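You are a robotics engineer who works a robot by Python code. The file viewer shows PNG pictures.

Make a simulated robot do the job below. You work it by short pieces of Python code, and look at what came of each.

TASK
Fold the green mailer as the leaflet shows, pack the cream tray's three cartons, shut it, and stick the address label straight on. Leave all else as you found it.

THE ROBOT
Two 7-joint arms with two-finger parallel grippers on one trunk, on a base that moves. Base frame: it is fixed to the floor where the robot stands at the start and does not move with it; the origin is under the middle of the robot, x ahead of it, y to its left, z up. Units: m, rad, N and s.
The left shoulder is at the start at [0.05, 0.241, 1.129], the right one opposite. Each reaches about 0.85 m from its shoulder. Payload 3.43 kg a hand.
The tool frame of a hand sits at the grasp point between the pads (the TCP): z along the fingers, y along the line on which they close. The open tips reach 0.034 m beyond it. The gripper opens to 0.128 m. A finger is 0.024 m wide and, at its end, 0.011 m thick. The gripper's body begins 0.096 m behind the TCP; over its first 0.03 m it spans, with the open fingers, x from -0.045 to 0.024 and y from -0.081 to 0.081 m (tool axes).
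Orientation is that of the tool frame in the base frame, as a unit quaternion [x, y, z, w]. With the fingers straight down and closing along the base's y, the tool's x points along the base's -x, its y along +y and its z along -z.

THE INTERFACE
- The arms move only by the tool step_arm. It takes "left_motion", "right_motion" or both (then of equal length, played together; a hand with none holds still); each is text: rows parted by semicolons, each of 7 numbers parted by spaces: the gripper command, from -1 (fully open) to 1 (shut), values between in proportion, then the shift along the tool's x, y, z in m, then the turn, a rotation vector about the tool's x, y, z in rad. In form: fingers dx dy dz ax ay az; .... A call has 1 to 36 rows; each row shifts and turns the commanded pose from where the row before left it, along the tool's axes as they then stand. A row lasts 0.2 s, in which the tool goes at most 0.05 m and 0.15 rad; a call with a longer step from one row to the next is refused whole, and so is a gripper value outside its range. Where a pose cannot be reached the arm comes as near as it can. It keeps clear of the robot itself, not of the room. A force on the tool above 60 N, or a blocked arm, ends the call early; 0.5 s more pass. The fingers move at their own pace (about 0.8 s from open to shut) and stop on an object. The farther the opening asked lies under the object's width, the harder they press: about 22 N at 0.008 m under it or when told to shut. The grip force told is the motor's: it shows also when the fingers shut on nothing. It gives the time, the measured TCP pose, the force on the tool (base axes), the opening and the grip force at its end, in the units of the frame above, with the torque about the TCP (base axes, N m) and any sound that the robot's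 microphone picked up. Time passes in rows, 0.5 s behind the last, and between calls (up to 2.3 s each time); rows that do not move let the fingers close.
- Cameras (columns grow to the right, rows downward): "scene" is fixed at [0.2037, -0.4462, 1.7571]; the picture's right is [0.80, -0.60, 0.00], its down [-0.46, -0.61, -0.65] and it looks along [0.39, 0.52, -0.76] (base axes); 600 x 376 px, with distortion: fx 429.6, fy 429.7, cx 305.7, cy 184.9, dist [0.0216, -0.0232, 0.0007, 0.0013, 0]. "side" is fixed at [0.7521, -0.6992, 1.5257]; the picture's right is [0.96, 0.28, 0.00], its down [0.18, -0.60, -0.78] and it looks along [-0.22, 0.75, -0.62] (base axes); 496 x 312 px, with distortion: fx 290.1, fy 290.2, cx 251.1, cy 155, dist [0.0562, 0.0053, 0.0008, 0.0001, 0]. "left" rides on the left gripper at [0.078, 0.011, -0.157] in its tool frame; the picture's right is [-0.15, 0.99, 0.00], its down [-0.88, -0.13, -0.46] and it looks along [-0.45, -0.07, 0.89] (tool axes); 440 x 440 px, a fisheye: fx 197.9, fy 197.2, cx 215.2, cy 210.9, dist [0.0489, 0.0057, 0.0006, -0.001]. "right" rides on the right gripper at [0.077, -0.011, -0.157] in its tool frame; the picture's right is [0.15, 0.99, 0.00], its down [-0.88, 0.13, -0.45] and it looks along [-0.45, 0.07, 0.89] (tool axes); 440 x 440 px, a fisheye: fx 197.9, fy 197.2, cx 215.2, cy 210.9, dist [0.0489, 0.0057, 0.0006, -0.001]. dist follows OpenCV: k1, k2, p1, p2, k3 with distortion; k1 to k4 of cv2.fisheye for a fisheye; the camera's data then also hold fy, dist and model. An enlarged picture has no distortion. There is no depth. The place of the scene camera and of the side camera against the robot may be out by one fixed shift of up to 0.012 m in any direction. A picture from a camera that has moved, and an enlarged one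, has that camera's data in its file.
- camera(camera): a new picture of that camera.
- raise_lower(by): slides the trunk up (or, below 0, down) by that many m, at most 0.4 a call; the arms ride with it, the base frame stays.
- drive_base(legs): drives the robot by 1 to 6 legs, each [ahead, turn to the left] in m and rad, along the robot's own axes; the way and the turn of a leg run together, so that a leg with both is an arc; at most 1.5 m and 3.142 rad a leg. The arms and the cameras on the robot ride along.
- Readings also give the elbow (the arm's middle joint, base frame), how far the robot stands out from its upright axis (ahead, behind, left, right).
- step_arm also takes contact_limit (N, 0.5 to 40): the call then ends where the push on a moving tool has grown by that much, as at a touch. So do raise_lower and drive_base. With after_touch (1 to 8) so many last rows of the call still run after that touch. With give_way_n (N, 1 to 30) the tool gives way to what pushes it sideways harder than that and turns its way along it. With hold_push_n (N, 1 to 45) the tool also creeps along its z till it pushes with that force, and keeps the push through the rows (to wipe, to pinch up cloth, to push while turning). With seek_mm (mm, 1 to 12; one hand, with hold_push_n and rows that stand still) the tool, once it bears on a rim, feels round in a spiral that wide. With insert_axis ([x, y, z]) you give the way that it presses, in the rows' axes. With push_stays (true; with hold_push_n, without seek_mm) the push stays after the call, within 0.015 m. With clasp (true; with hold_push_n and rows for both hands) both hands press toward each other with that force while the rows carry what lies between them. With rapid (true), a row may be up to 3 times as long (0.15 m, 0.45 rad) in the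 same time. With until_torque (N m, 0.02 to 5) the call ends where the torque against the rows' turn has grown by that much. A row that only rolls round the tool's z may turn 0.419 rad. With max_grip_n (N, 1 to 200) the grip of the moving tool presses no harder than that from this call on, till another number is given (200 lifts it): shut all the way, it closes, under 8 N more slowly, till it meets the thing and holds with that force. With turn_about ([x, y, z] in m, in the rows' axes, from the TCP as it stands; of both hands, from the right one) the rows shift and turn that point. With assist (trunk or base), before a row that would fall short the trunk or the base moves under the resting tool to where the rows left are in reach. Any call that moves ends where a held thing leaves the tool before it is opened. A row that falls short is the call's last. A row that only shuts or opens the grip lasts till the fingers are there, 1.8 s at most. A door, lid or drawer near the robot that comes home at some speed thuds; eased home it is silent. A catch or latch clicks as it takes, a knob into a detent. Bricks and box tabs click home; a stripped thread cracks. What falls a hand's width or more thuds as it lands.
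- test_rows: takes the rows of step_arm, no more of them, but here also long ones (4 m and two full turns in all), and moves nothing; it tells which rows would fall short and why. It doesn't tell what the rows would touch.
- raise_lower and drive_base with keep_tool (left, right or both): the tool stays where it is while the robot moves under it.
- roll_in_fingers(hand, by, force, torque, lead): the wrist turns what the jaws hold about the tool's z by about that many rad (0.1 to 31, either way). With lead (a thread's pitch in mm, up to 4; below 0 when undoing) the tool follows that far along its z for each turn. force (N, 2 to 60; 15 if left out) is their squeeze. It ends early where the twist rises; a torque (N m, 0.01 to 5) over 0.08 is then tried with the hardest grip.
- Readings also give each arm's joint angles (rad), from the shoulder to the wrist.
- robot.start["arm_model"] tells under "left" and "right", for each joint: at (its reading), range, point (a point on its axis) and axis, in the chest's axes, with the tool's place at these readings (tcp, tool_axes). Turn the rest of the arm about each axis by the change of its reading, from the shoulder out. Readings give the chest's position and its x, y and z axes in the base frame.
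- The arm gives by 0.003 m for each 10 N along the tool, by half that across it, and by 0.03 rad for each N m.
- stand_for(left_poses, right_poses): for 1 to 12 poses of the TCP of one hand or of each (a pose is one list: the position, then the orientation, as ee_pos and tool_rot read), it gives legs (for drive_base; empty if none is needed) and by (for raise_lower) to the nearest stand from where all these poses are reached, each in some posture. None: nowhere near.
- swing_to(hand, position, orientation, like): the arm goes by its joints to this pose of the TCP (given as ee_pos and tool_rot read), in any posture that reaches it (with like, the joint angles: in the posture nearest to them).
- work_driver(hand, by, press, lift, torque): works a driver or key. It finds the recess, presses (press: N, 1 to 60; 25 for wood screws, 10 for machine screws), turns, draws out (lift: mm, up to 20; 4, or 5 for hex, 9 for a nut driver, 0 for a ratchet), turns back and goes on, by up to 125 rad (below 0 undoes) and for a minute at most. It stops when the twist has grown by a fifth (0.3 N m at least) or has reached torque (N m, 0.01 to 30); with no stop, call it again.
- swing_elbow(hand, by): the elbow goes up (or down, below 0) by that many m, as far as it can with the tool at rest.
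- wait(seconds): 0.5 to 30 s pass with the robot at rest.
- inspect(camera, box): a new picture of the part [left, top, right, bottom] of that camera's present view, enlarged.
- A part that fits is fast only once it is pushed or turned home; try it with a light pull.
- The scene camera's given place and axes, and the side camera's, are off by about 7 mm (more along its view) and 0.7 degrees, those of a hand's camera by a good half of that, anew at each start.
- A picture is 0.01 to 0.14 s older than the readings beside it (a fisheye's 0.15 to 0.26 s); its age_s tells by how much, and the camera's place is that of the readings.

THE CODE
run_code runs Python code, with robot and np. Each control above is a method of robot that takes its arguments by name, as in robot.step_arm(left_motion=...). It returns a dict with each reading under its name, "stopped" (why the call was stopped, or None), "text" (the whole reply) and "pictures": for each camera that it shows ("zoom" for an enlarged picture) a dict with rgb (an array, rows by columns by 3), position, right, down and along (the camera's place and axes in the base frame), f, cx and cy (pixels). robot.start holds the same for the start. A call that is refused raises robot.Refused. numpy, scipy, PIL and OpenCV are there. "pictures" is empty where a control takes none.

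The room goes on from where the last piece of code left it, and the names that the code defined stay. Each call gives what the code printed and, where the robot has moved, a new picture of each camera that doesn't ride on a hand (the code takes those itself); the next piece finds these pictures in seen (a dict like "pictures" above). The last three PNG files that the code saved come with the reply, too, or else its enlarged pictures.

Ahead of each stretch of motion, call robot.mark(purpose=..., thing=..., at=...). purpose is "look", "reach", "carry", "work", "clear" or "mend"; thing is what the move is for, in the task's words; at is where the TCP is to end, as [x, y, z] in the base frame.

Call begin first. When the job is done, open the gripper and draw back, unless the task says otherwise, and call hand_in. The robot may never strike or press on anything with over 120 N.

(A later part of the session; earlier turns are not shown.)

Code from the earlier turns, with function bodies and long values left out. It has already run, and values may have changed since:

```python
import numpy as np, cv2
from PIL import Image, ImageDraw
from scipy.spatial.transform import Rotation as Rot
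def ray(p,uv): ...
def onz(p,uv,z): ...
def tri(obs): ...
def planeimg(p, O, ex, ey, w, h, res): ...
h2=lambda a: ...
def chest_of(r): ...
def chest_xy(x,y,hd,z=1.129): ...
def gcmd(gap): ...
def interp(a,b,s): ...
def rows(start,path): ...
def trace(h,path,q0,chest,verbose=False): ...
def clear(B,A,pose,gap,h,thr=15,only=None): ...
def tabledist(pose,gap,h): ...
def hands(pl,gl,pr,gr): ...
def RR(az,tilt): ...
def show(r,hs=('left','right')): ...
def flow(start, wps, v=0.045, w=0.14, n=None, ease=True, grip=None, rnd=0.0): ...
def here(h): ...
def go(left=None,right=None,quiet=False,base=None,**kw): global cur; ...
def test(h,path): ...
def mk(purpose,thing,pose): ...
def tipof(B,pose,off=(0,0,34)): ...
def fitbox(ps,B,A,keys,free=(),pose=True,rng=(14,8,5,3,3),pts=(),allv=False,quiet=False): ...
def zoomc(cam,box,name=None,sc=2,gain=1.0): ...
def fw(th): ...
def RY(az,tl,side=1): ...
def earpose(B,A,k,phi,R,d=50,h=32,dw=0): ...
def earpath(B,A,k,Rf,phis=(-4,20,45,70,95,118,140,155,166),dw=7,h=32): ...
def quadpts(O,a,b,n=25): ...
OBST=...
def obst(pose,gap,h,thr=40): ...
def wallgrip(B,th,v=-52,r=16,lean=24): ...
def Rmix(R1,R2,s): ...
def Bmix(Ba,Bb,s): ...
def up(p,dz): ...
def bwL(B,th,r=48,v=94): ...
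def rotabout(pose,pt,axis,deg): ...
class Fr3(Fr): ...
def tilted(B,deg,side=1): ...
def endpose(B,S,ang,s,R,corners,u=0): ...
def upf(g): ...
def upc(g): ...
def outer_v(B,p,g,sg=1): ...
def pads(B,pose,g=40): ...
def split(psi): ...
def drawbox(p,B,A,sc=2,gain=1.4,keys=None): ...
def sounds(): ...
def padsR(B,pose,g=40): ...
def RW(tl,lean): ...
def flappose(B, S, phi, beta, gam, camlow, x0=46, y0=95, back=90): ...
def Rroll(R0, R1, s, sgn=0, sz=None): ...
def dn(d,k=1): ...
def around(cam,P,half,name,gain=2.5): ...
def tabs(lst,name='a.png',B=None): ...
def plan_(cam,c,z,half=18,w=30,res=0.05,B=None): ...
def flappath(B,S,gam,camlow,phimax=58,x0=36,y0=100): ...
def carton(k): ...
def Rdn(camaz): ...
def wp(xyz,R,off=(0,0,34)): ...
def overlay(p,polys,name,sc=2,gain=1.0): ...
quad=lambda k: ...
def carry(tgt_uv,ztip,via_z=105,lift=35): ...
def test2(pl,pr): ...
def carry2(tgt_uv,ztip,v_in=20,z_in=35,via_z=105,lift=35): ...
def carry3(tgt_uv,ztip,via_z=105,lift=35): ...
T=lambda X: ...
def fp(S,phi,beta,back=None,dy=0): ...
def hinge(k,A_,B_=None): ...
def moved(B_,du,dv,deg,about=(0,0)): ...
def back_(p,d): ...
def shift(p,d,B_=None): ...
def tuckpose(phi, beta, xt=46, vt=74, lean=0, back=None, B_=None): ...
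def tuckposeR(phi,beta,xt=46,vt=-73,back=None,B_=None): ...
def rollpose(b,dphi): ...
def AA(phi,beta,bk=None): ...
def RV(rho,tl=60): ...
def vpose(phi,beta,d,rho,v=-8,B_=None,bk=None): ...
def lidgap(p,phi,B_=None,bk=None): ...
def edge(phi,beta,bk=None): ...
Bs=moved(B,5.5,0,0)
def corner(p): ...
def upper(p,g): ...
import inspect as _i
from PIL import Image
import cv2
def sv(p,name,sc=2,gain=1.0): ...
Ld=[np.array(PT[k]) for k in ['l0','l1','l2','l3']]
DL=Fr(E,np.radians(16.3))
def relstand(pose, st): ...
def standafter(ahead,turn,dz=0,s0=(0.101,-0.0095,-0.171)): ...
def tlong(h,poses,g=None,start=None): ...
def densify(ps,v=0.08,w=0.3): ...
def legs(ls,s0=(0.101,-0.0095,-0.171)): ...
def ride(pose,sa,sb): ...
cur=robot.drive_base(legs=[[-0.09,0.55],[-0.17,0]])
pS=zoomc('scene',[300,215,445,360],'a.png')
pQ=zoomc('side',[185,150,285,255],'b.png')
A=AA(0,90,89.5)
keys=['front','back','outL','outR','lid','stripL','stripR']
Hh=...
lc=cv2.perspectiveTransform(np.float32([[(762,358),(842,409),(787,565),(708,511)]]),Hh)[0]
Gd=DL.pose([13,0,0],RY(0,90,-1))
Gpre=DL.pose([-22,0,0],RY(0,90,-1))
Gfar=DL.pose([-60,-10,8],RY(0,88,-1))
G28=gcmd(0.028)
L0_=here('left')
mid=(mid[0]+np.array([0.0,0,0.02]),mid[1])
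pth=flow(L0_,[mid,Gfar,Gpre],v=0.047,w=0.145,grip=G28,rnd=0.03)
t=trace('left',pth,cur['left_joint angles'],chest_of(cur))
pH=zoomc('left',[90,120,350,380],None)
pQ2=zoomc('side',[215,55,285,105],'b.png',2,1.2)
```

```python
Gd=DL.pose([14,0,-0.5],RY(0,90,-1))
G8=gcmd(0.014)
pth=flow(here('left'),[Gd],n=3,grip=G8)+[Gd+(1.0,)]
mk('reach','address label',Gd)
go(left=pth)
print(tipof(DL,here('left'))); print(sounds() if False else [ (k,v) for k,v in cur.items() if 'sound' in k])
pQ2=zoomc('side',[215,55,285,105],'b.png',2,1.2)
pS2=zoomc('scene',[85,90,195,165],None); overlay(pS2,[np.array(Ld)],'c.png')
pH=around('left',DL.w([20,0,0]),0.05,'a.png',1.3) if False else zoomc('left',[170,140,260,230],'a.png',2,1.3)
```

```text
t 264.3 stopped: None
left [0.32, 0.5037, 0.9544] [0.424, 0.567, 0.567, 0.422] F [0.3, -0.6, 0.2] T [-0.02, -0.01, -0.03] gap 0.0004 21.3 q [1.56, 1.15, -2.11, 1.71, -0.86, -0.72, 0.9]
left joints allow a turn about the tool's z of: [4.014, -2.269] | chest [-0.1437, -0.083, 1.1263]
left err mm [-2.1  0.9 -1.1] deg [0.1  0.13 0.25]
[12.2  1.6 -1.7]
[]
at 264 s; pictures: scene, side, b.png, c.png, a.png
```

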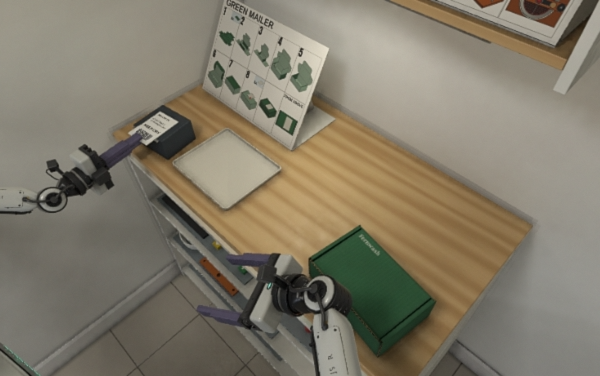

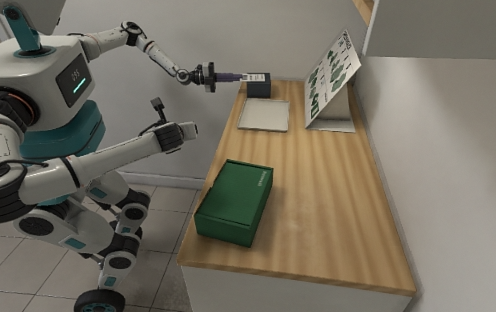

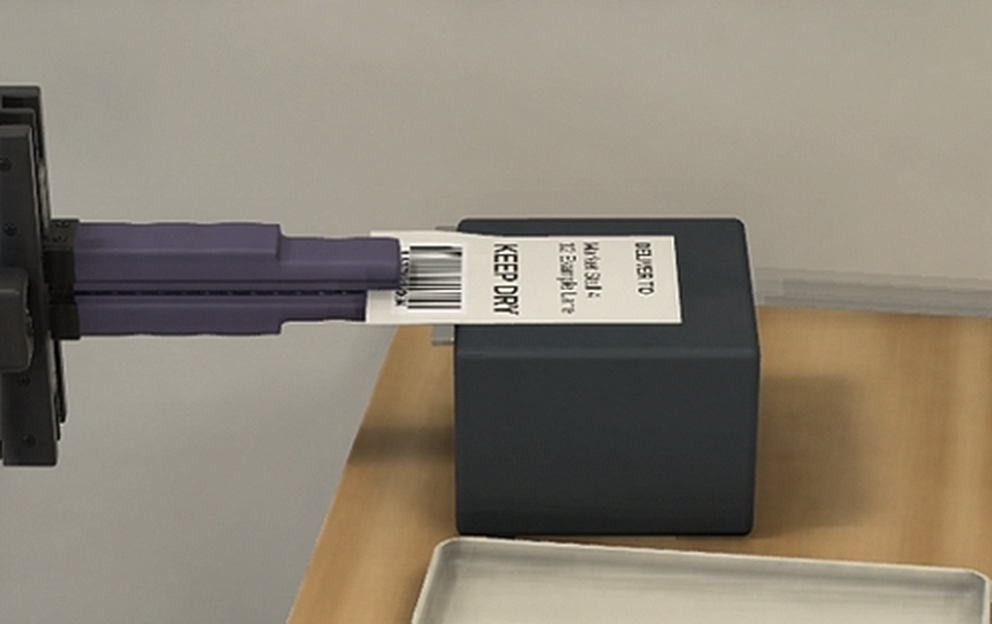

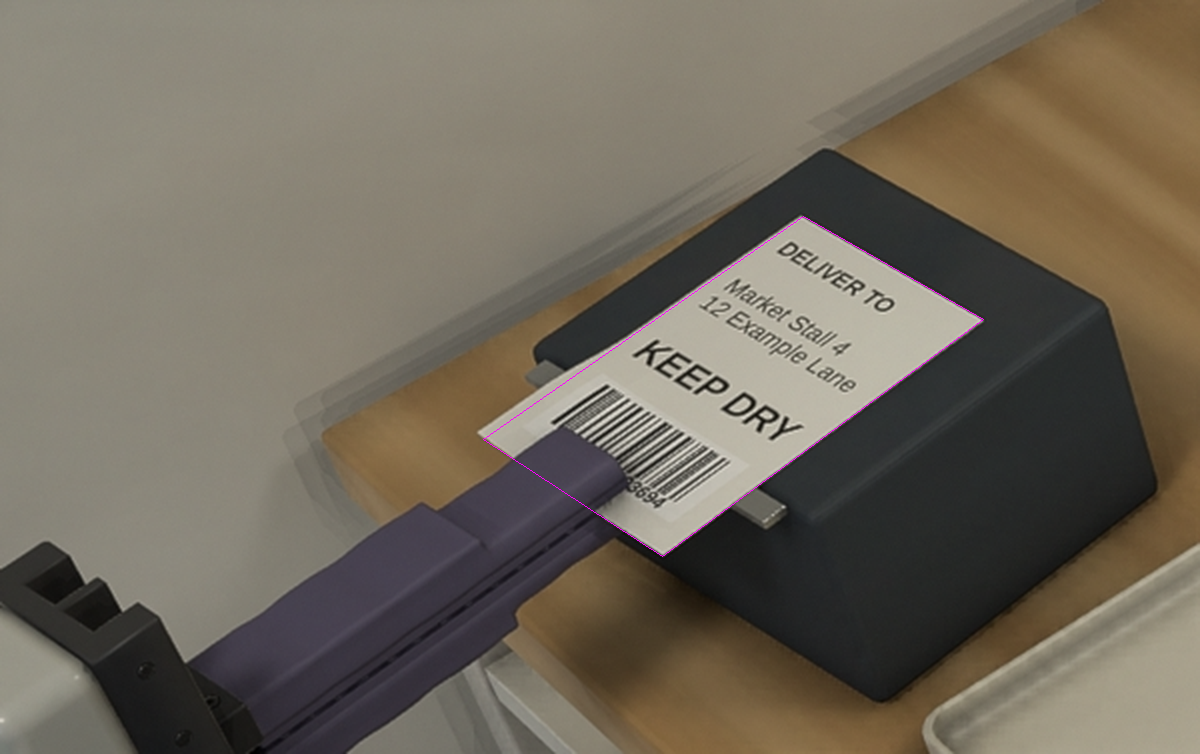

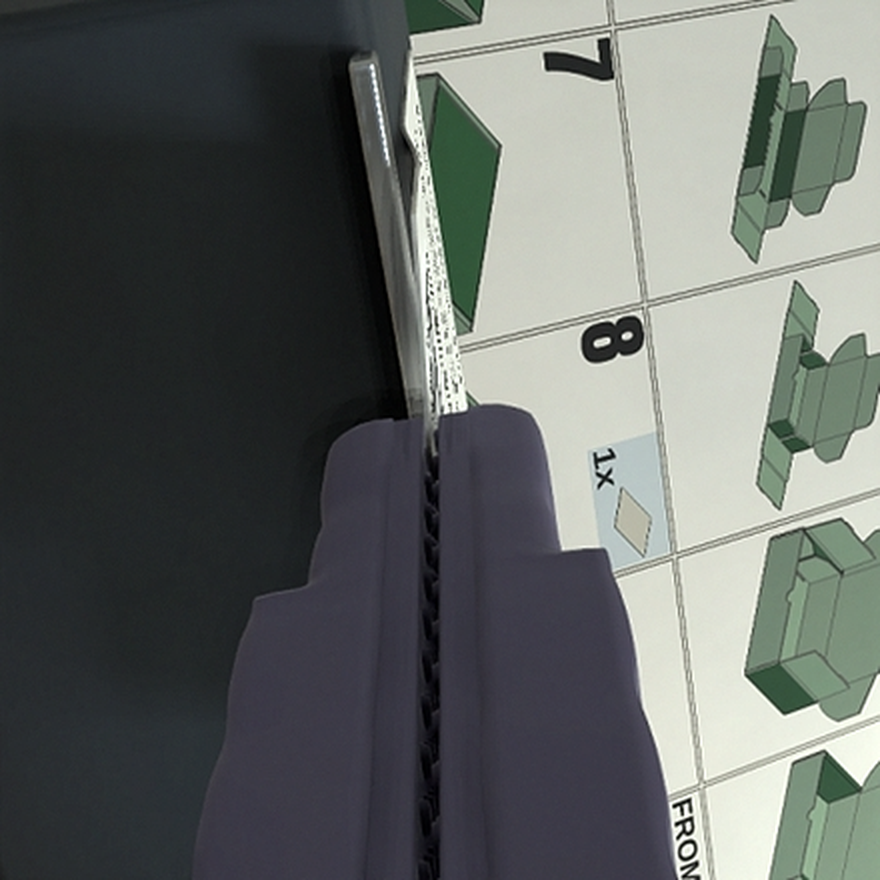

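```python
t0_=tipof(DL,here('left')); print(t0_)
def peel(d,pitch,phi=62):
    return DL.pose(t0_+d*np.array([np.cos(np.radians(phi)),0,np.sin(np.radians(phi))]),RY(0,90-pitch,-1))
pth=[peel(d,p)+(1.0,) for d,p in [(2,5),(5,12),(9,19),(14,25),(20,31),(27,35),(35,38),(44,40),(54,41)]]
test('left',pth+[peel(90,42)+(1.0,)])
mk('work','address label',pth[-1])
go(left=pth,contact_limit=8)
print(tipof(DL,here('left')))
pQ2=zoomc('side',[215,45,295,105],'b.png',2,1.2)
pS2=zoomc('scene',[85,80,205,165],None); overlay(pS2,[np.array(Ld)],'c.png')
pH=zoomc('left',[130,90,300,260],'a.png',2,1.3)
```

```text
[12.2  1.6 -1.7]
left 10 rows: every row is in reach
t 267.8 stopped: None
left [0.3523, 0.5128, 1.0249] [0.547, 0.728, 0.331, 0.247] F [0.9, 0.1, 0.2] T [0.02, 0.03, 0.02] gap 0.0004 22.1 q [2.26, 0.85, -2.48, 1.46, 1.66, -0.5, -1.05]
left joints allow a turn about the tool's z of: [1.92, -4.014] | chest [-0.1441, -0.083, 1.1288]
left err mm [ 0.  -0.5  0.6] deg [ 0.08  0.24 -0.08]
[37.3  1.2 46.5]
at 268 s; pictures: scene, side, b.png, c.png, a.png
```

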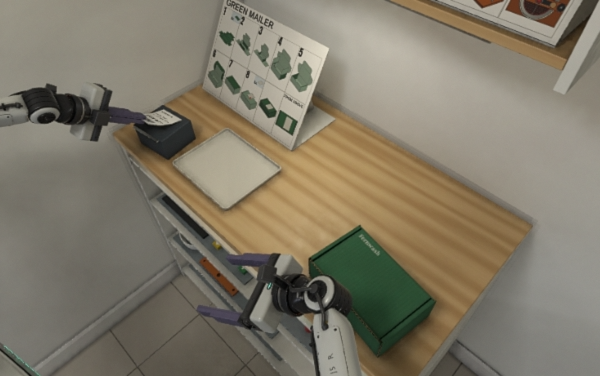

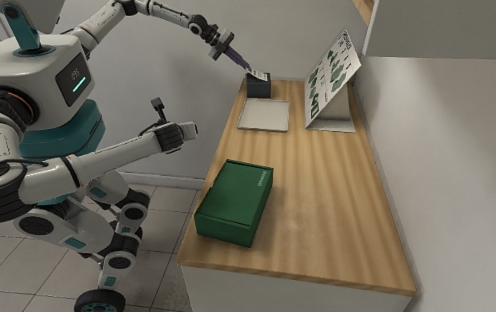

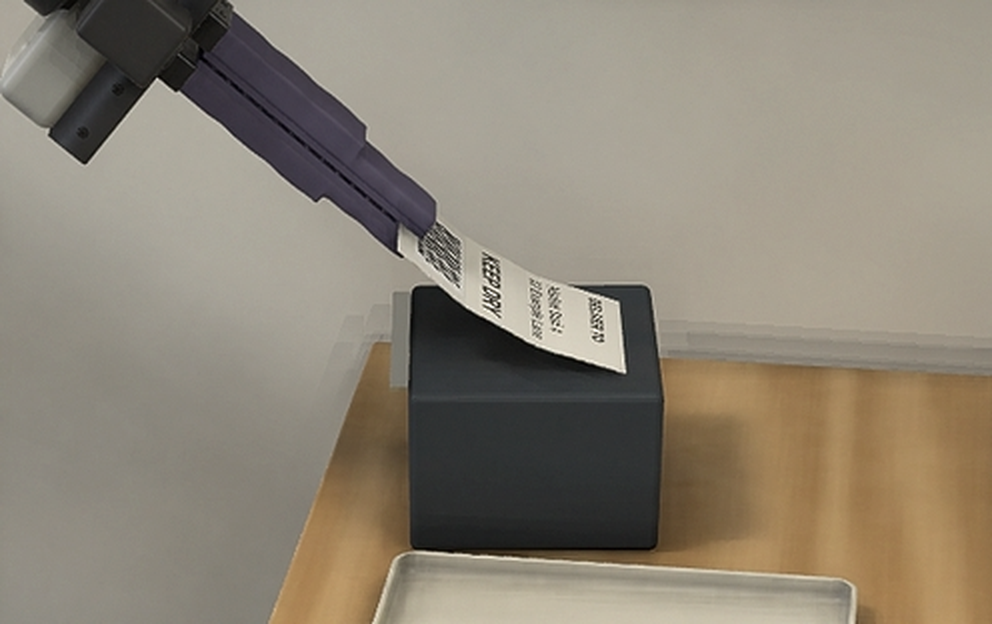

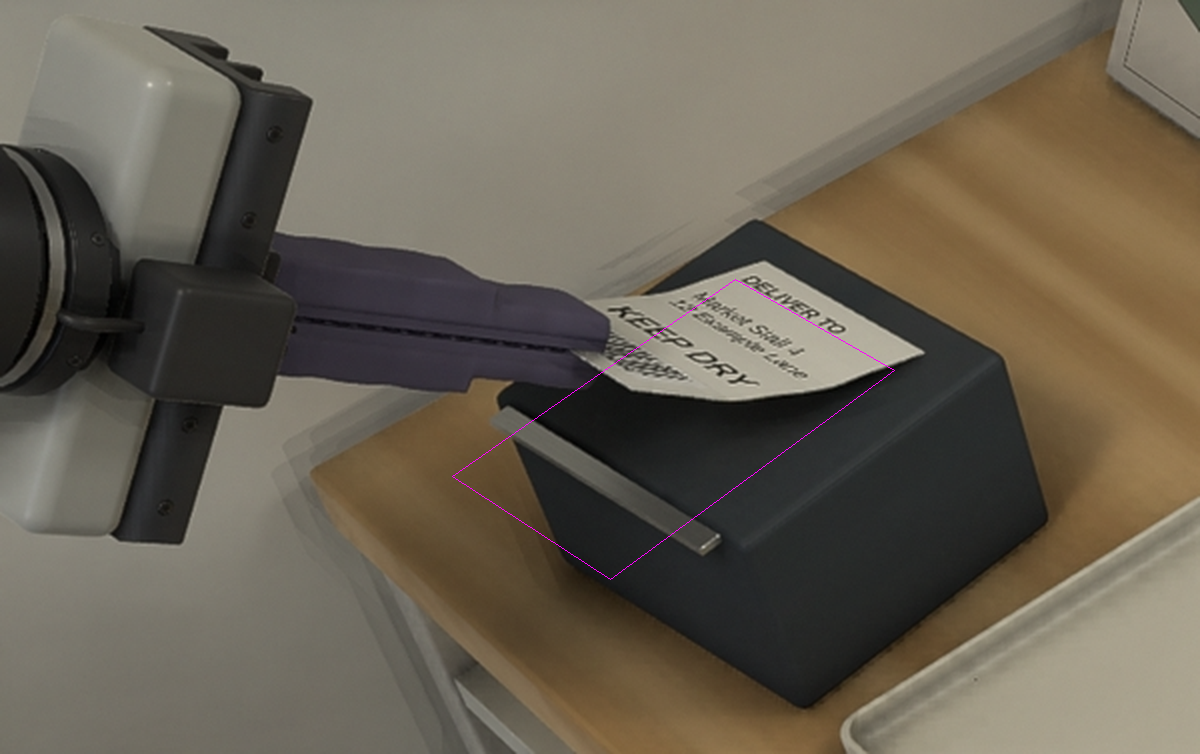

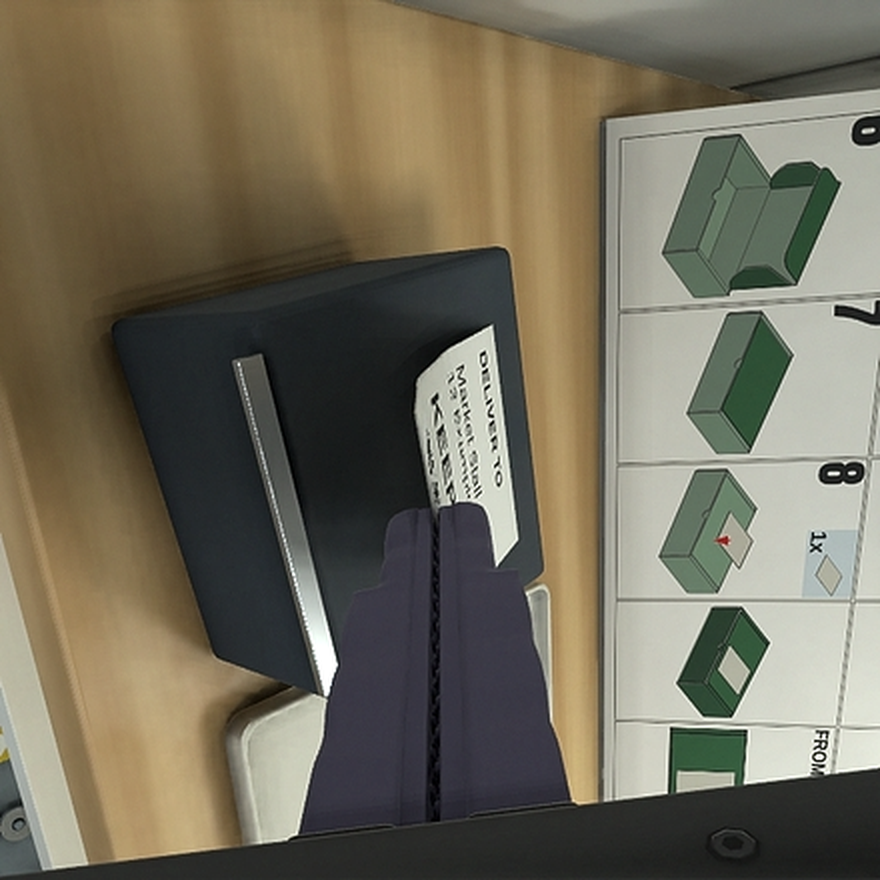

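```python
S1=tuple(cur['robot x, y, heading'])+(0,)
LEG2=[(0.065,-0.53)]
S2=legs(LEG2,S1[:3]); print(np.round(S2,3)); c2_=chest_xy(*S2[:3])
Lhov=Bs.pose([-55,-19,175],RY(0,85,-1))
Lh1=ride(Lhov,S2,S1)
W1=DL.pose([35,-12,100],RY(-3,68,-1))
pl=flow(here('left'),[W1,Lh1],v=0.04,w=0.13,grip=1.0,rnd=0.025); print(len(pl)); test('left',pl)
tL=trace('left',pl,cur['left_joint angles'],chest_of(cur)); print(tL[-1][0].round(2),tL[-1][2][3].round(2))
Lfin=Bs.pose([-44,-19,85],RY(0,78,-1))
tL2=trace('left',densify([Lhov,Lfin,Bs.pose([-85,-19,92],RY(0,78,-1))]),tL[-1][0],c2_); print([(x[0].round(2),round(x[1],4)) for x in tL2])
for nm,Rw_ in [('RY0,40,+',RY(0,40,1)),('RY0,40,-',RY(0,40,-1)),('RY0,30,+',RY(0,30,1)),('RR0,40',RR(0,40)),('RR0,30',RR(0,30))]:
    Rwait=Bs.pose([45,-115,150],Rw_); Rw1=ride(Rwait,S2,S1)
    pr=flow(here('right'),[Rw1],v=0.045,w=0.145,grip=1.0)
    tR=trace('right',pr,cur['right_joint angles'],chest_of(cur))
    ws=[Bs.pose([u,v,73],Rw_) for u,v in [(30,-19),(57,-19),(-57,-19),(-57,7),(57,7),(57,-45),(-57,-45)]]
    tR2=trace('right',densify([Rwait]+ws,0.04),tR[-1][0],c2_)
    print(nm,len(pr),'err',round(max(x[1] for x in tR+tR2),4),'marg',round(min(x[3].min() for x in tR),2),round(min(x[3].min() for x in tR2),2),tR[-1][0].round(2),'min|q6|',round(min(abs(x[0][5]) for x in tR2),2),'min q4',round(min(x[0][3] for x in tR2),2),
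      'wait',hands(Lhov,0,Rwait,0),hands(Lfin,0,Rwait,0),'press',hands(Lfin,0.0,ws[0],0),hands(Lfin,0.0,ws[1],0))
    print('   ',robot.test_rows(right_motion=rows(here('right'),pr))['text'][:200])
```

```text
[-0.079 -0.07  -0.15   0.   ]
14
left 14 rows: every row is in reach
[ 1.75 -0.03 -1.88  1.74  0.31 -1.81  0.37] [0.11 0.25 1.18]
[(array([ 1.69, -0.05, -1.92,  1.7 ,  0.32, -1.78,  0.41]), np.float64(0.0001)), (array([ 1.62, -0.06, -1.96,  1.65,  0.32, -1.72,  0.44]), np.float64(0.0)), (array([ 1.64, -0.09, -1.94,  1.76,  0.36, -1.85,  0.48]), np.float64(0.0001))]
RY0,40,+ 21 err 0.0003 marg 0.04 0.31 [ 2.17  0.32 -2.22  1.29  1.74 -0.83 -0.75] min|q6| 0.77 min q4 1.18 wait (np.float64(58.4), 'motor') (np.float64(86.5), 'body') press (np.float64(14.7), 'body') (np.float64(20.4), 'body')
    every row is in reach
RY0,40,- 10 err 0.0 marg 0.43 0.32 [ 2.12  0.35 -2.14  1.29 -1.47  0.88 -0.74] min|q6| 0.78 min q4 1.18 wait (np.float64(61.6), 'body') (np.float64(86.5), 'body') press (np.float64(14.7), 'body') (np.float64(20.4), 'body')
    every row is in reach
RY0,30,+ 22 err 0.0003 marg 0.1 0.22 [ 2.08  0.23 -2.12  1.   -1.2   1.06  2.12] min|q6| 0.85 min q4 0.89 wait (np.float64(71.8), 'body') (np.float64(107.5), 'body') press (np.float64(33.7), 'fing+') (np.float64(45.7), 'body')
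    every row is in reach
RR0,40 13 err 0.0001 marg 0.22 0.28 [ 2.2   0.29 -2.28  1.29 -1.34  0.79  0.81] min|q6| 0.75 min q4 1.18 wait (np.float64(51.1), 'body') (np.float64(102.0), 'motor') press (np.float64(28.3), 'fing+') (np.float64(39.8), 'motor')
    every row is in reach
RR0,30 13 err 0.0 marg 0.29 0.29 [ 2.14  0.19 -2.26  1.   -1.05  1.    0.52] min|q6| 0.83 min q4 0.88 wait (np.float64(68.4), 'body') (np.float64(116.1), 'tip-') press (np.float64(38.7), 'fing+') (np.float64(62.1), 'fing+')
    every row is in reach
at 268 s; pictures: scene, side
```

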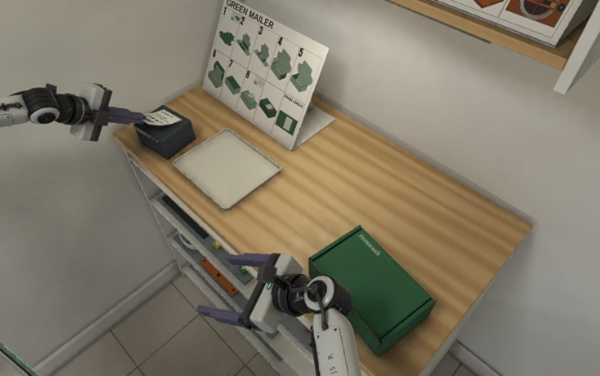

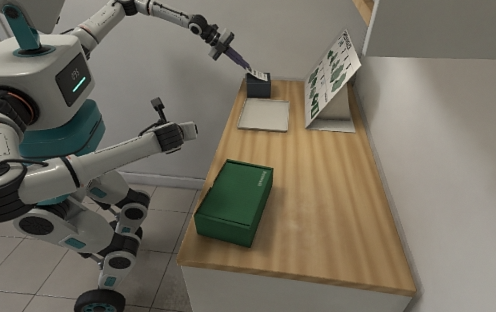

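```python
RW_=RY(0,30,-1)
Rwait=Bs.pose([45,-120,140],RW_); Rw1=ride(Rwait,S2,S1)
pr=flow(here('right'),[Rw1],v=0.045,w=0.145,n=14,grip=1.0)
print([hands(a,0,b,0.05)[0] for a,b in zip(pl,pr)])
print([clear(Bs,A,b,0.05,'right',60) for b in pr[::3]])
tR=trace('right',pr,cur['right_joint angles'],chest_of(cur)); print(tR[-1][0].round(2),min(x[3].min() for x in tR))
okk=test('right',pr)
if okk and min(hands(a,0,b,0.05)[0] for a,b in zip(pl,pr))>40:
    mk('carry','address label',Lh1)
    go(left=pl,right=pr)
    pQ2=around('side',here('left')[0]+here('left')[1]@np.array([0,0,0.07]),0.09,'a.png',1.3)
    pS2=around('scene',here('left')[0]+here('left')[1]@np.array([0,0,0.07]),0.09,'b.png',1.3)
```

```text
[np.float64(441.1), np.float64(434.5), np.float64(424.7), np.float64(391.6), np.float64(350.7), np.float64(312.7), np.float64(277.7), np.float64(241.7), np.float64(195.7), np.float64(149.1), np.float64(107.9), np.float64(81.8), np.float64(89.0), np.float64(72.1)]
[{}, {}, {}, {}, {}]
[ 2.05  0.26 -2.08  1.02 -1.26  1.07 -1.  ] 0.489821164090968
right 14 rows: every row is in reach
t 271.9 stopped: None
left [0.3948, 0.09, 1.0624] [0.369, 0.637, 0.584, 0.342] F [0.2, 0.1, -0.1] T [0.02, -0.02, 0.01] gap 0.0004 21.6 q [1.73, -0.03, -1.86, 1.74, 0.28, -1.82, 0.35]
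right [0.5482, 0.0605, 1.0525] [0.485, 0.835, 0.225, 0.132] F [0.5, -0.4, -0.2] T [0.01, -0.02, -0.01] gap 0.0 17.1 q [2.03, 0.27, -2.04, 1.02, -1.3, 1.08, -0.99]
left joints allow a turn about the tool's z of: [1.92, -3.665] | right joints allow a turn about the tool's z of: [4.189, -1.92] | chest [-0.1449, -0.0831, 1.1311]
left err mm [-0.1 -0.2  1.7] deg [-0.14 -0.3  -0.03]
right err mm [1.8 0.3 0.4] deg [ 0.01 -0.27  0.05]
Traceback (most recent call last):
  File "code171", line 11, in <module>
    pQ2=around('side',here('left')[0]+here('left')[1]@np.array([0,0,0.07]),0.09,'a.png',1.3)
  File "code106", line 4, in around
    return zoomc(cam,[int(uv[0]-half),int(uv[1]-half),int(uv[0]+half),int(uv[1]+half)],name,2,gain)
  File "code42", line 2, in zoomc
    p=zoom(cam,box); p['cam']=cam
  File "code2", line 2, in zoom
    r=robot.inspect(camera=cam,box=[int(b) for b in box]); p=r['pictures']['zoom']
Refused: the box must be [left, top, right, bottom]
at 272 s; pictures: scene, side
```

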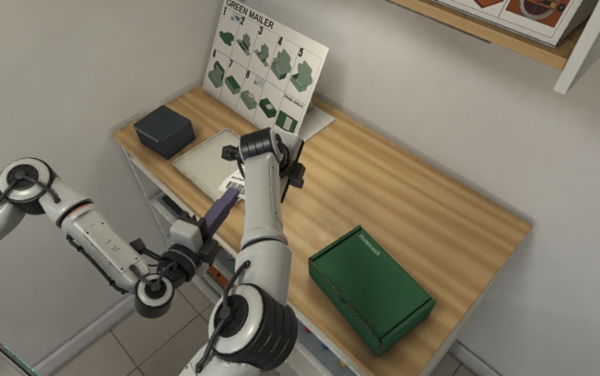

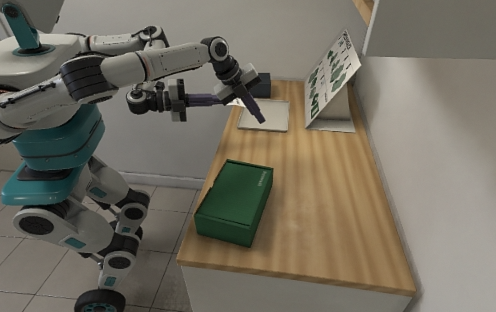

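```python
pQ2=zoomc('side',[205,80,265,120],'a.png',2,1.3)
pH=zoomc('left',[130,90,300,260],'b.png',2,1.3)
pR_=zoomc('right',[0,0,440,440],'c.png',2,1.3)
```

```text
at 272 s; pictures: a.png, b.png, c.png
```

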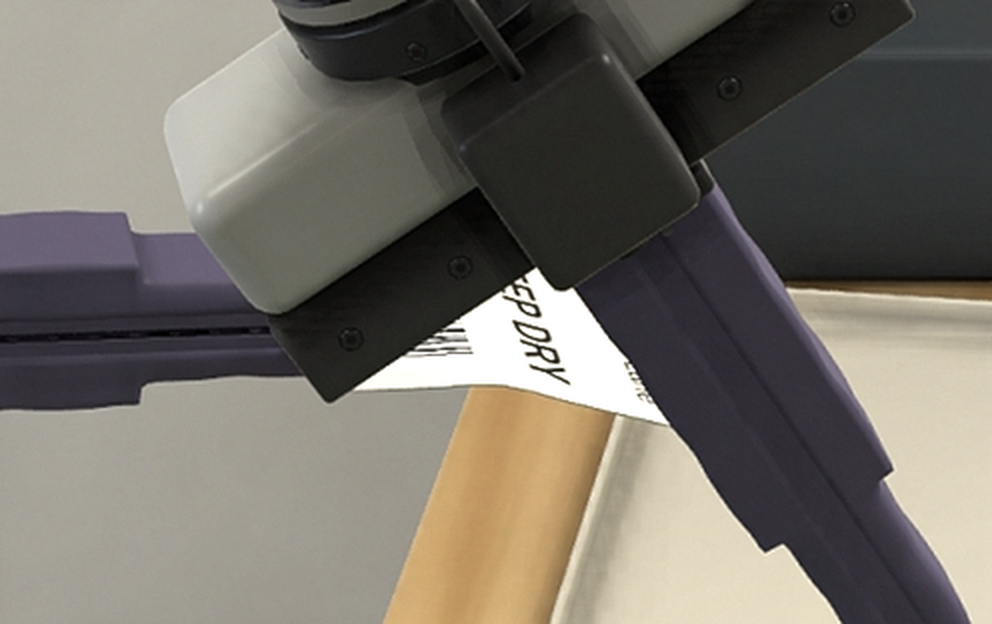

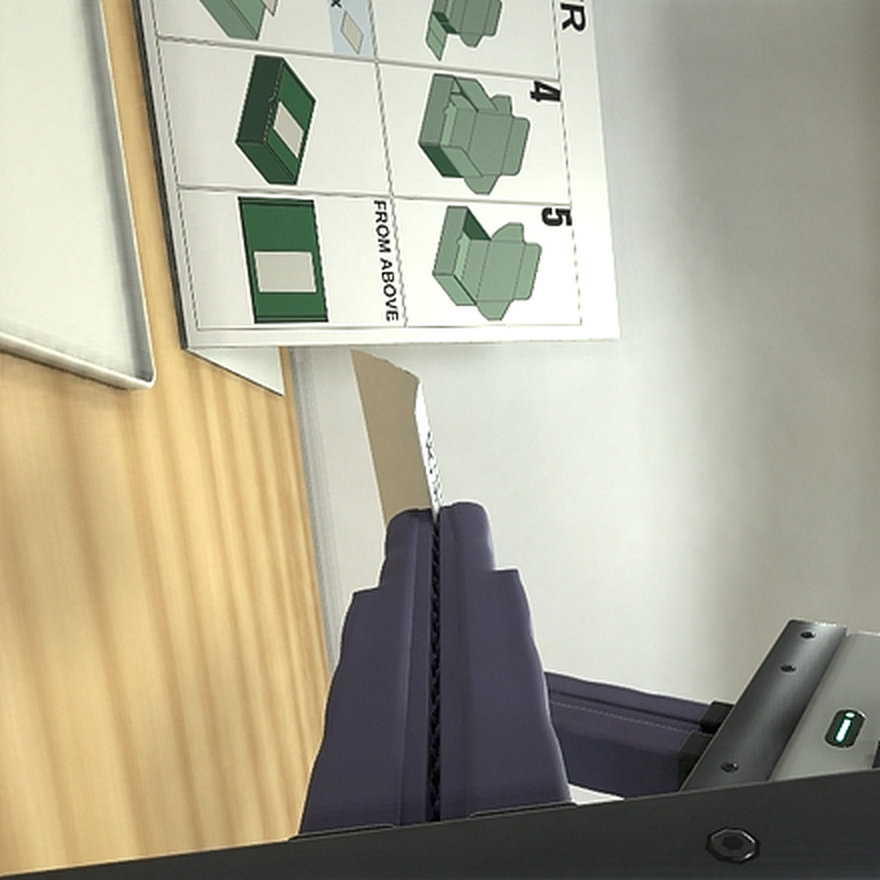

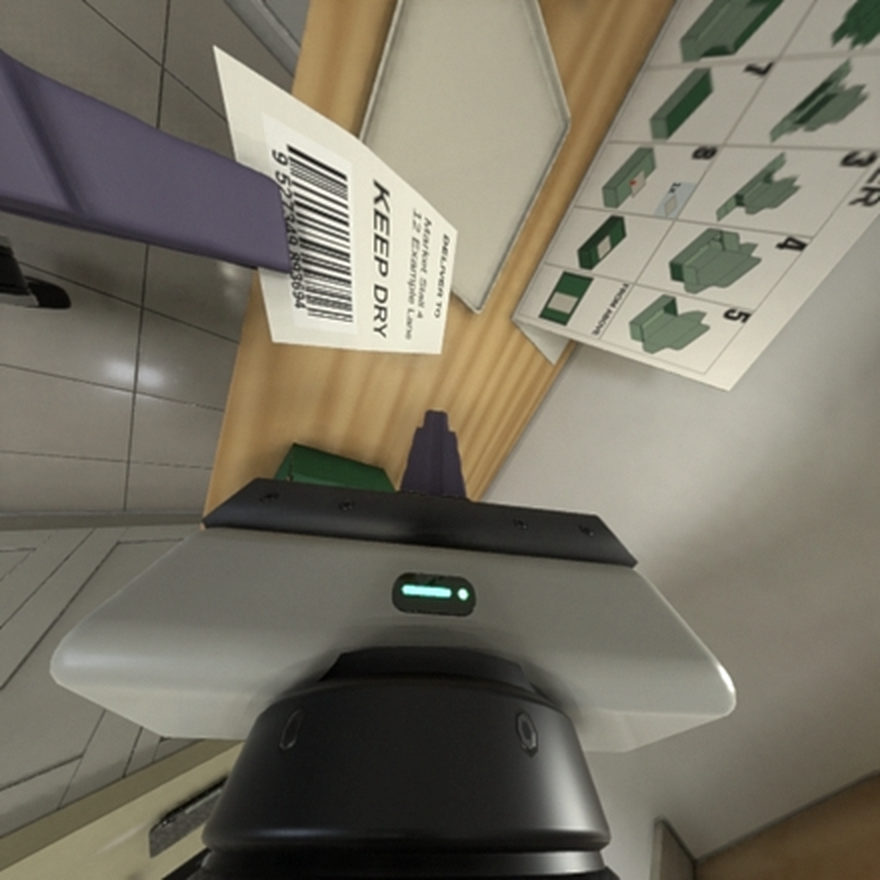

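```python
mk('carry','address label',Lhov)
cur=robot.drive_base(legs=[list(LEG2[0])]); show(cur,['left','right']); print(cur['robot x, y, heading'])
print(tipof(Bs,here('left')),tipof(Bs,here('right')),np.degrees(Rot.from_matrix(here('left')[1]@Lhov[1].T).as_rotvec()).round(2))
pR_=zoomc('right',[60,0,300,240],'a.png',2,1.3)
pH=zoomc('left',[130,90,300,260],'b.png',2,1.3)
pQ2=zoomc('side',[180,120,300,220],'c.png',2,1.3)
```

```text
t 274.1 stopped: None
left [0.4721, -0.1984, 1.0615] [0.524, 0.518, 0.474, 0.483] F [0.1, 0.5, 0.0] T [0.01, 0.02, 0.01] gap 0.0005 21.8 q [1.72, -0.03, -1.86, 1.74, 0.28, -1.82, 0.35]
right [0.5898, -0.3008, 1.0527] [0.686, 0.679, 0.182, 0.187] F [0.6, -0.5, -0.1] T [0.0, 0.02, 0.0] gap 0.0 17.2 q [2.03, 0.27, -2.04, 1.02, -1.3, 1.08, -0.99]
 | chest [-0.0805, -0.0737, 1.1309]
[-0.0787, -0.0713, -0.148]
[-52.6 -20.3 175.9] [  49.7 -121.2  140.6] [-0.21 -0.13 -0.1 ]
at 274 s; pictures: scene, side, a.png, b.png, c.png
```

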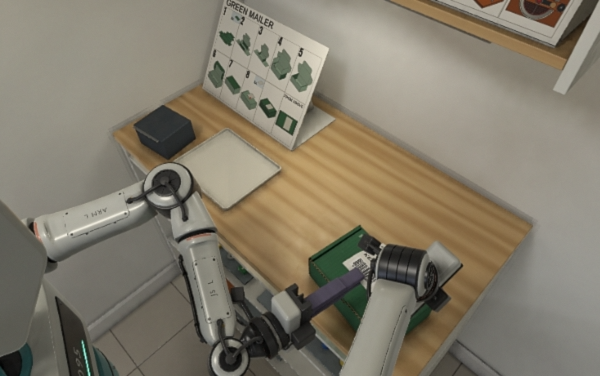

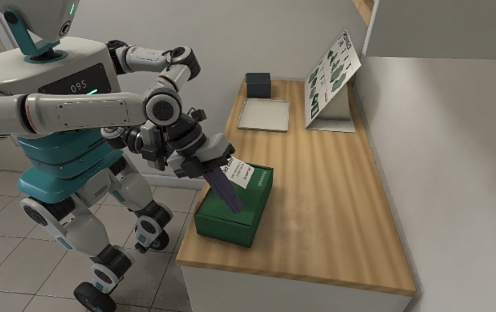

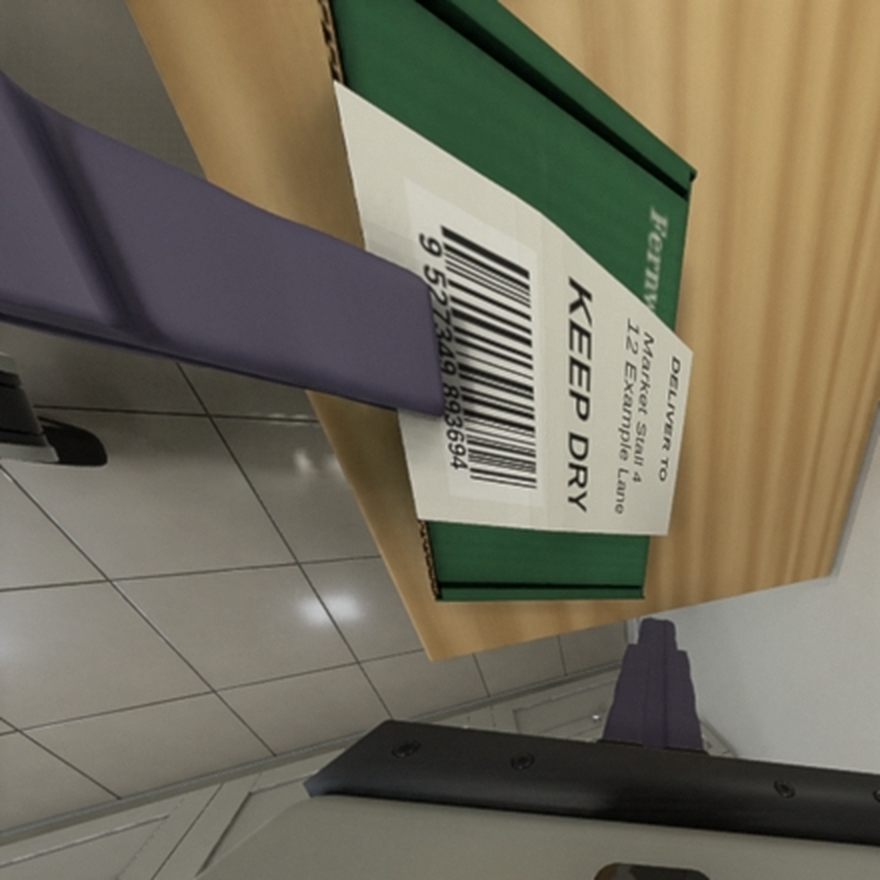

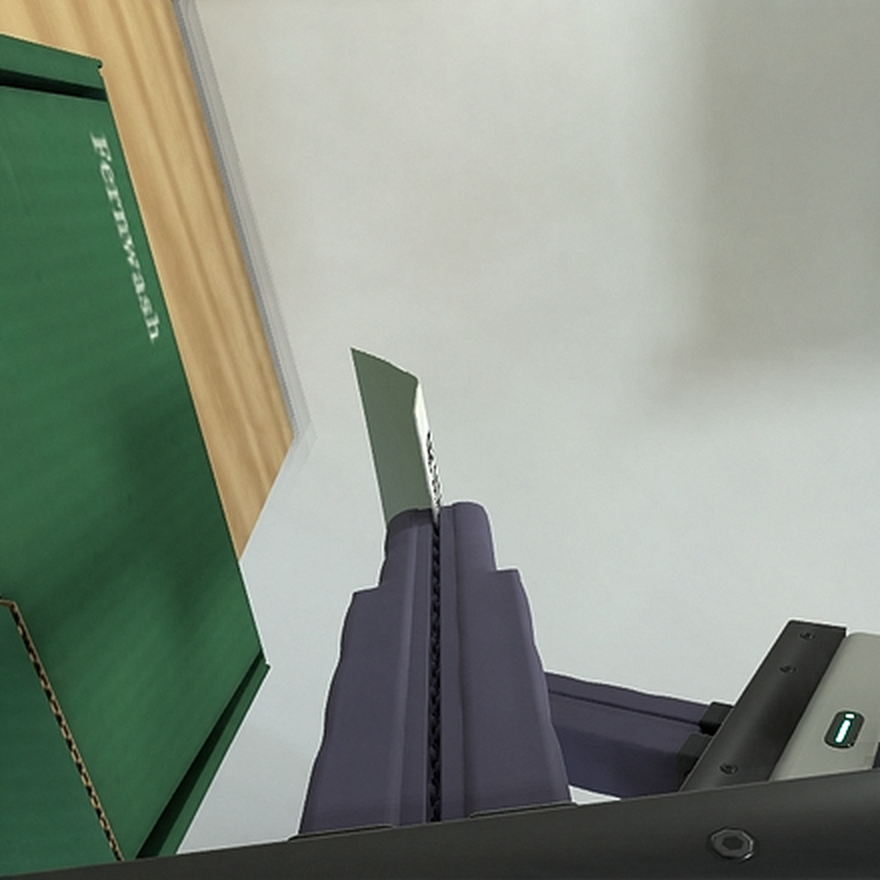

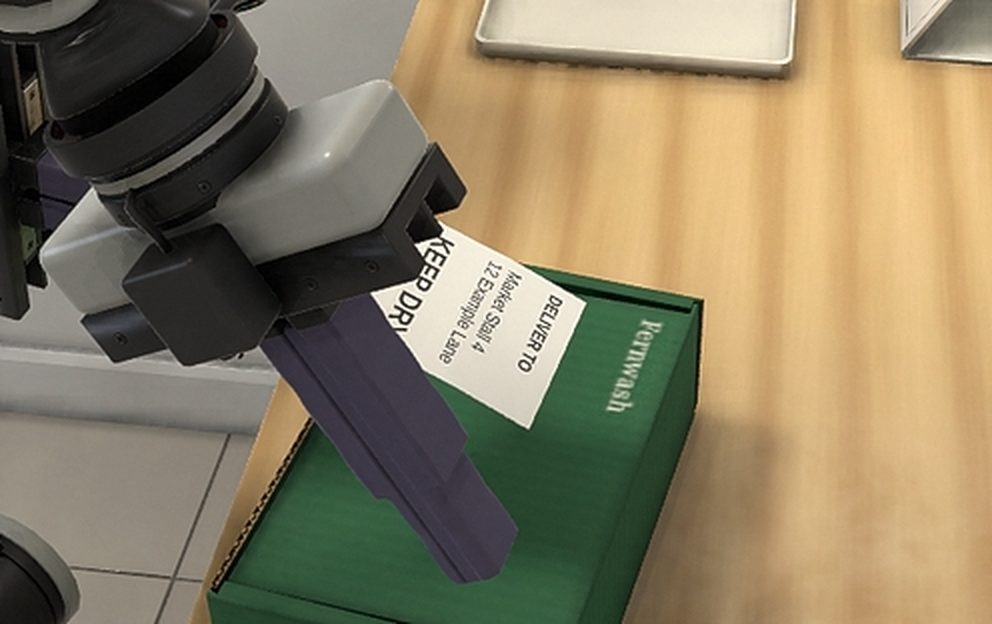

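```python
def T3(*obs):
    P,e=tri([(p,h2(uv)) for p,uv in obs]); return P,e
FL,e1=T3((pR_,(693,351)),(pQ2,(587,301)),(pH,(351,348)))
FR,e2=T3((pR_,(667,535)),(pQ2,(530,429)))
print('far left',Bs.b(FL).round(1),e1,'far right',Bs.b(FR).round(1),e2, 'width',np.linalg.norm(FL-FR))
P,R=here('left')
intool=lambda X:((X-P)@R*1000).round(1)
print('in tool',intool(FL),intool(FR))
# near corners on the finger plane
for uv in [(334,80),(417,520)]:
    o,d=ray(pR_,h2(uv)); n_=R[:,1]; X=o+d*((P-o)@n_)/(d@n_); print('near',Bs.b(X).round(1),intool(X))
X,e=T3((pR_,(696,172)),(pQ2,(704,300)),(pH,(101,60))); print('box back-left',Bs.b(X).round(1),e)
for uv in [(645,598),(438,600),(696,172)]: print(Bs.b(onz(pR_,h2(uv),Bs.w([0,0,74])[2])).round(1))
for uv in [(101,60),(270,665)]: print('Lcam',Bs.b(onz(pH,h2(uv),Bs.w([0,0,74])[2])).round(1))
drawbox(pR_,Bs,A,2,1.3,keys).save('a.png'); drawbox(pH,Bs,A,2,1.3,keys).save('b.png')
```

```text
far left [ 44.   16.2 143. ] [0.0011, 0.0014, 0.0008] far right [ 44.1 -59.8 143.8] [0.0005, 0.0005] width 0.07593835908410687
in tool [ 36.8 -24.5 133. ] [-39.2 -23.9 133.2]
near [-61.8  14.3 176.6] [34.6 -0.  24.8]
near [-62.3 -60.2 176.9] [-40.    0.   24.4]
box back-left [ 73.7 109.8  72.7] [0.002, 0.0016, 0.0008]
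[  73.8 -117.6   74. ]
[ -68.9 -117.2   74. ]
[ 72.9 106.6  74. ]
Lcam [ 69.5 109.9  74. ]
Lcam [  72.3 -116.1   74. ]
at 274 s; pictures: a.png, b.png
```

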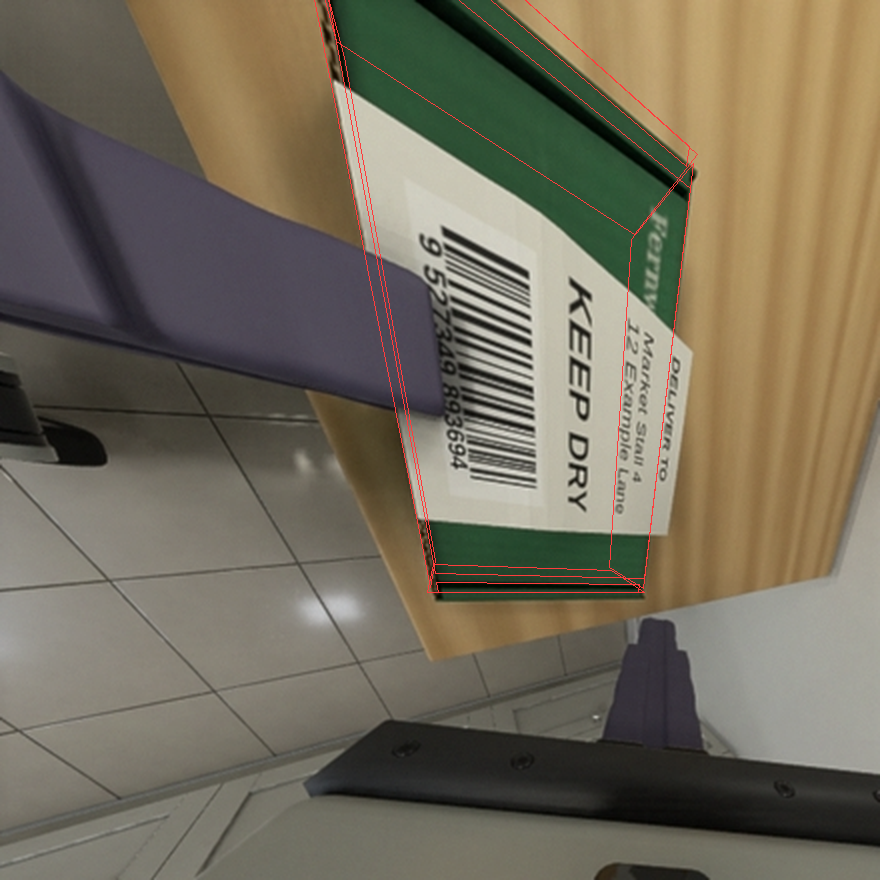

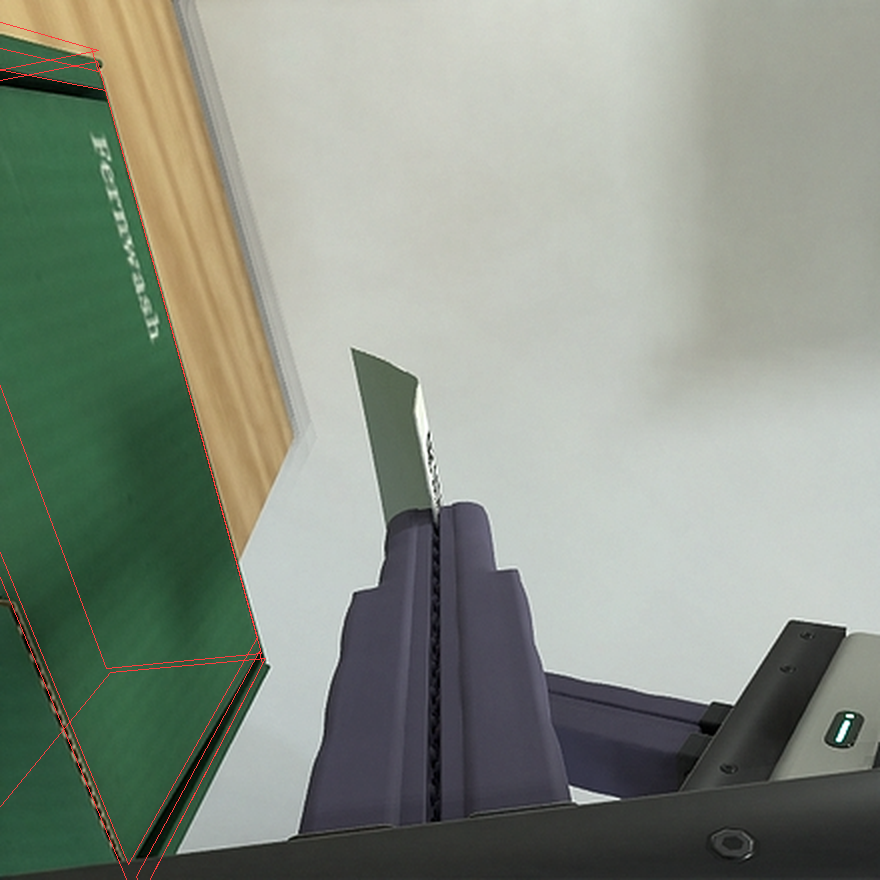

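```python
def topv(p,Bf,z=72.5,res=0.4,gain=1.6,lab=None,U=90,V=130):
    O=Bf.w([U,V,z]); im=planeimg(p,O,-Bf.R[:,1],-Bf.R[:,0],int(2*V/res),int(2*U/res),res/1000)
    im=Image.fromarray((im*gain).clip(0,255).astype(np.uint8)); d=ImageDraw.Draw(im,'RGBA')
    f=lambda u,v:((V-v)/res,(U-u)/res)
    for v in (-114,-102,102,114): d.line([f(U,v),f(-U,v)],fill=(255,60,60,130))
    for u in (-72.5,72.5): d.line([f(u,V),f(u,-V)],fill=(255,60,60,130))
    if lab: d.line([f(57,18.3),f(57,-56.8),f(-57,-56.8),f(-57,18.3),f(57,18.3)],fill=(255,0,255,170))
    return im
pR2=zoomc('right',[30,0,290,200],None)
pH2=zoomc('left',[40,60,260,330],None)
Bl=moved(Bs,0.8,-3.2,0)
ims=[topv(p,Bl) for p in (pR2,pH2,pQ2,pS)]
W_,H_=ims[0].size; M_=Image.new('RGB',(2*W_,2*H_))
for i,m_ in enumerate(ims): M_.paste(m_,((i%2)*W_,(i//2)*H_))
M_.save('a.png')
```

```text
at 274 s; pictures: a.png
```

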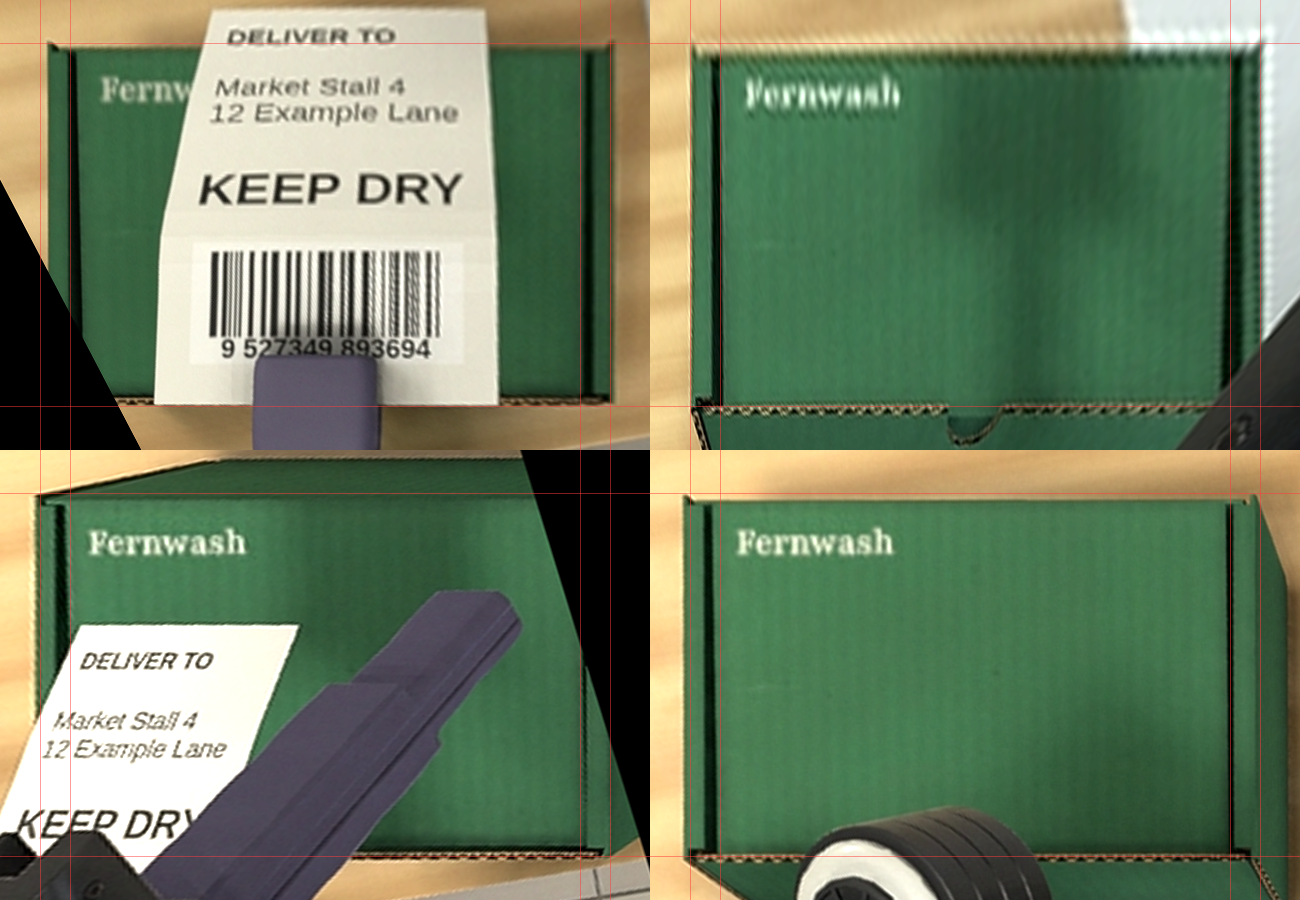

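```python
Bl=moved(Bs,0,-2.5,0)
La=Bl.pose([-39.6,-17.3,113],RY(0,85,-1))
pth=flow(here('left'),[La],v=0.022,grip=1.0); print(len(pth)); 
if test('left',pth):
    mk('carry','address label',La)
    go(left=pth)
    print(tipof(Bl,here('left')))
    pR_=zoomc('right',[100,20,270,190],'a.png',2,1.3)
    pH=zoomc('left',[130,90,300,260],'b.png',2,1.3)
    pQ2=zoomc('side',[190,150,290,220],'c.png',2,1.3)
```

```text
3
left 3 rows: every row is in reach
t 275.5 stopped: None
left [0.4835, -0.1991, 0.999] [0.526, 0.518, 0.474, 0.48] F [0.4, -0.1, -0.3] T [-0.01, 0.01, -0.01] gap 0.0005 21.9 q [1.6, -0.05, -1.96, 1.66, 0.18, -1.78, 0.42]
left joints allow a turn about the tool's z of: [1.745, -3.491] | chest [-0.0803, -0.0735, 1.1309]
left err mm [-1.6 -1.   0.3] deg [ 0.08  0.16 -0.05]
[-41.2 -18.3 113.2]
at 276 s; pictures: scene, side, a.png, b.png, c.png
```

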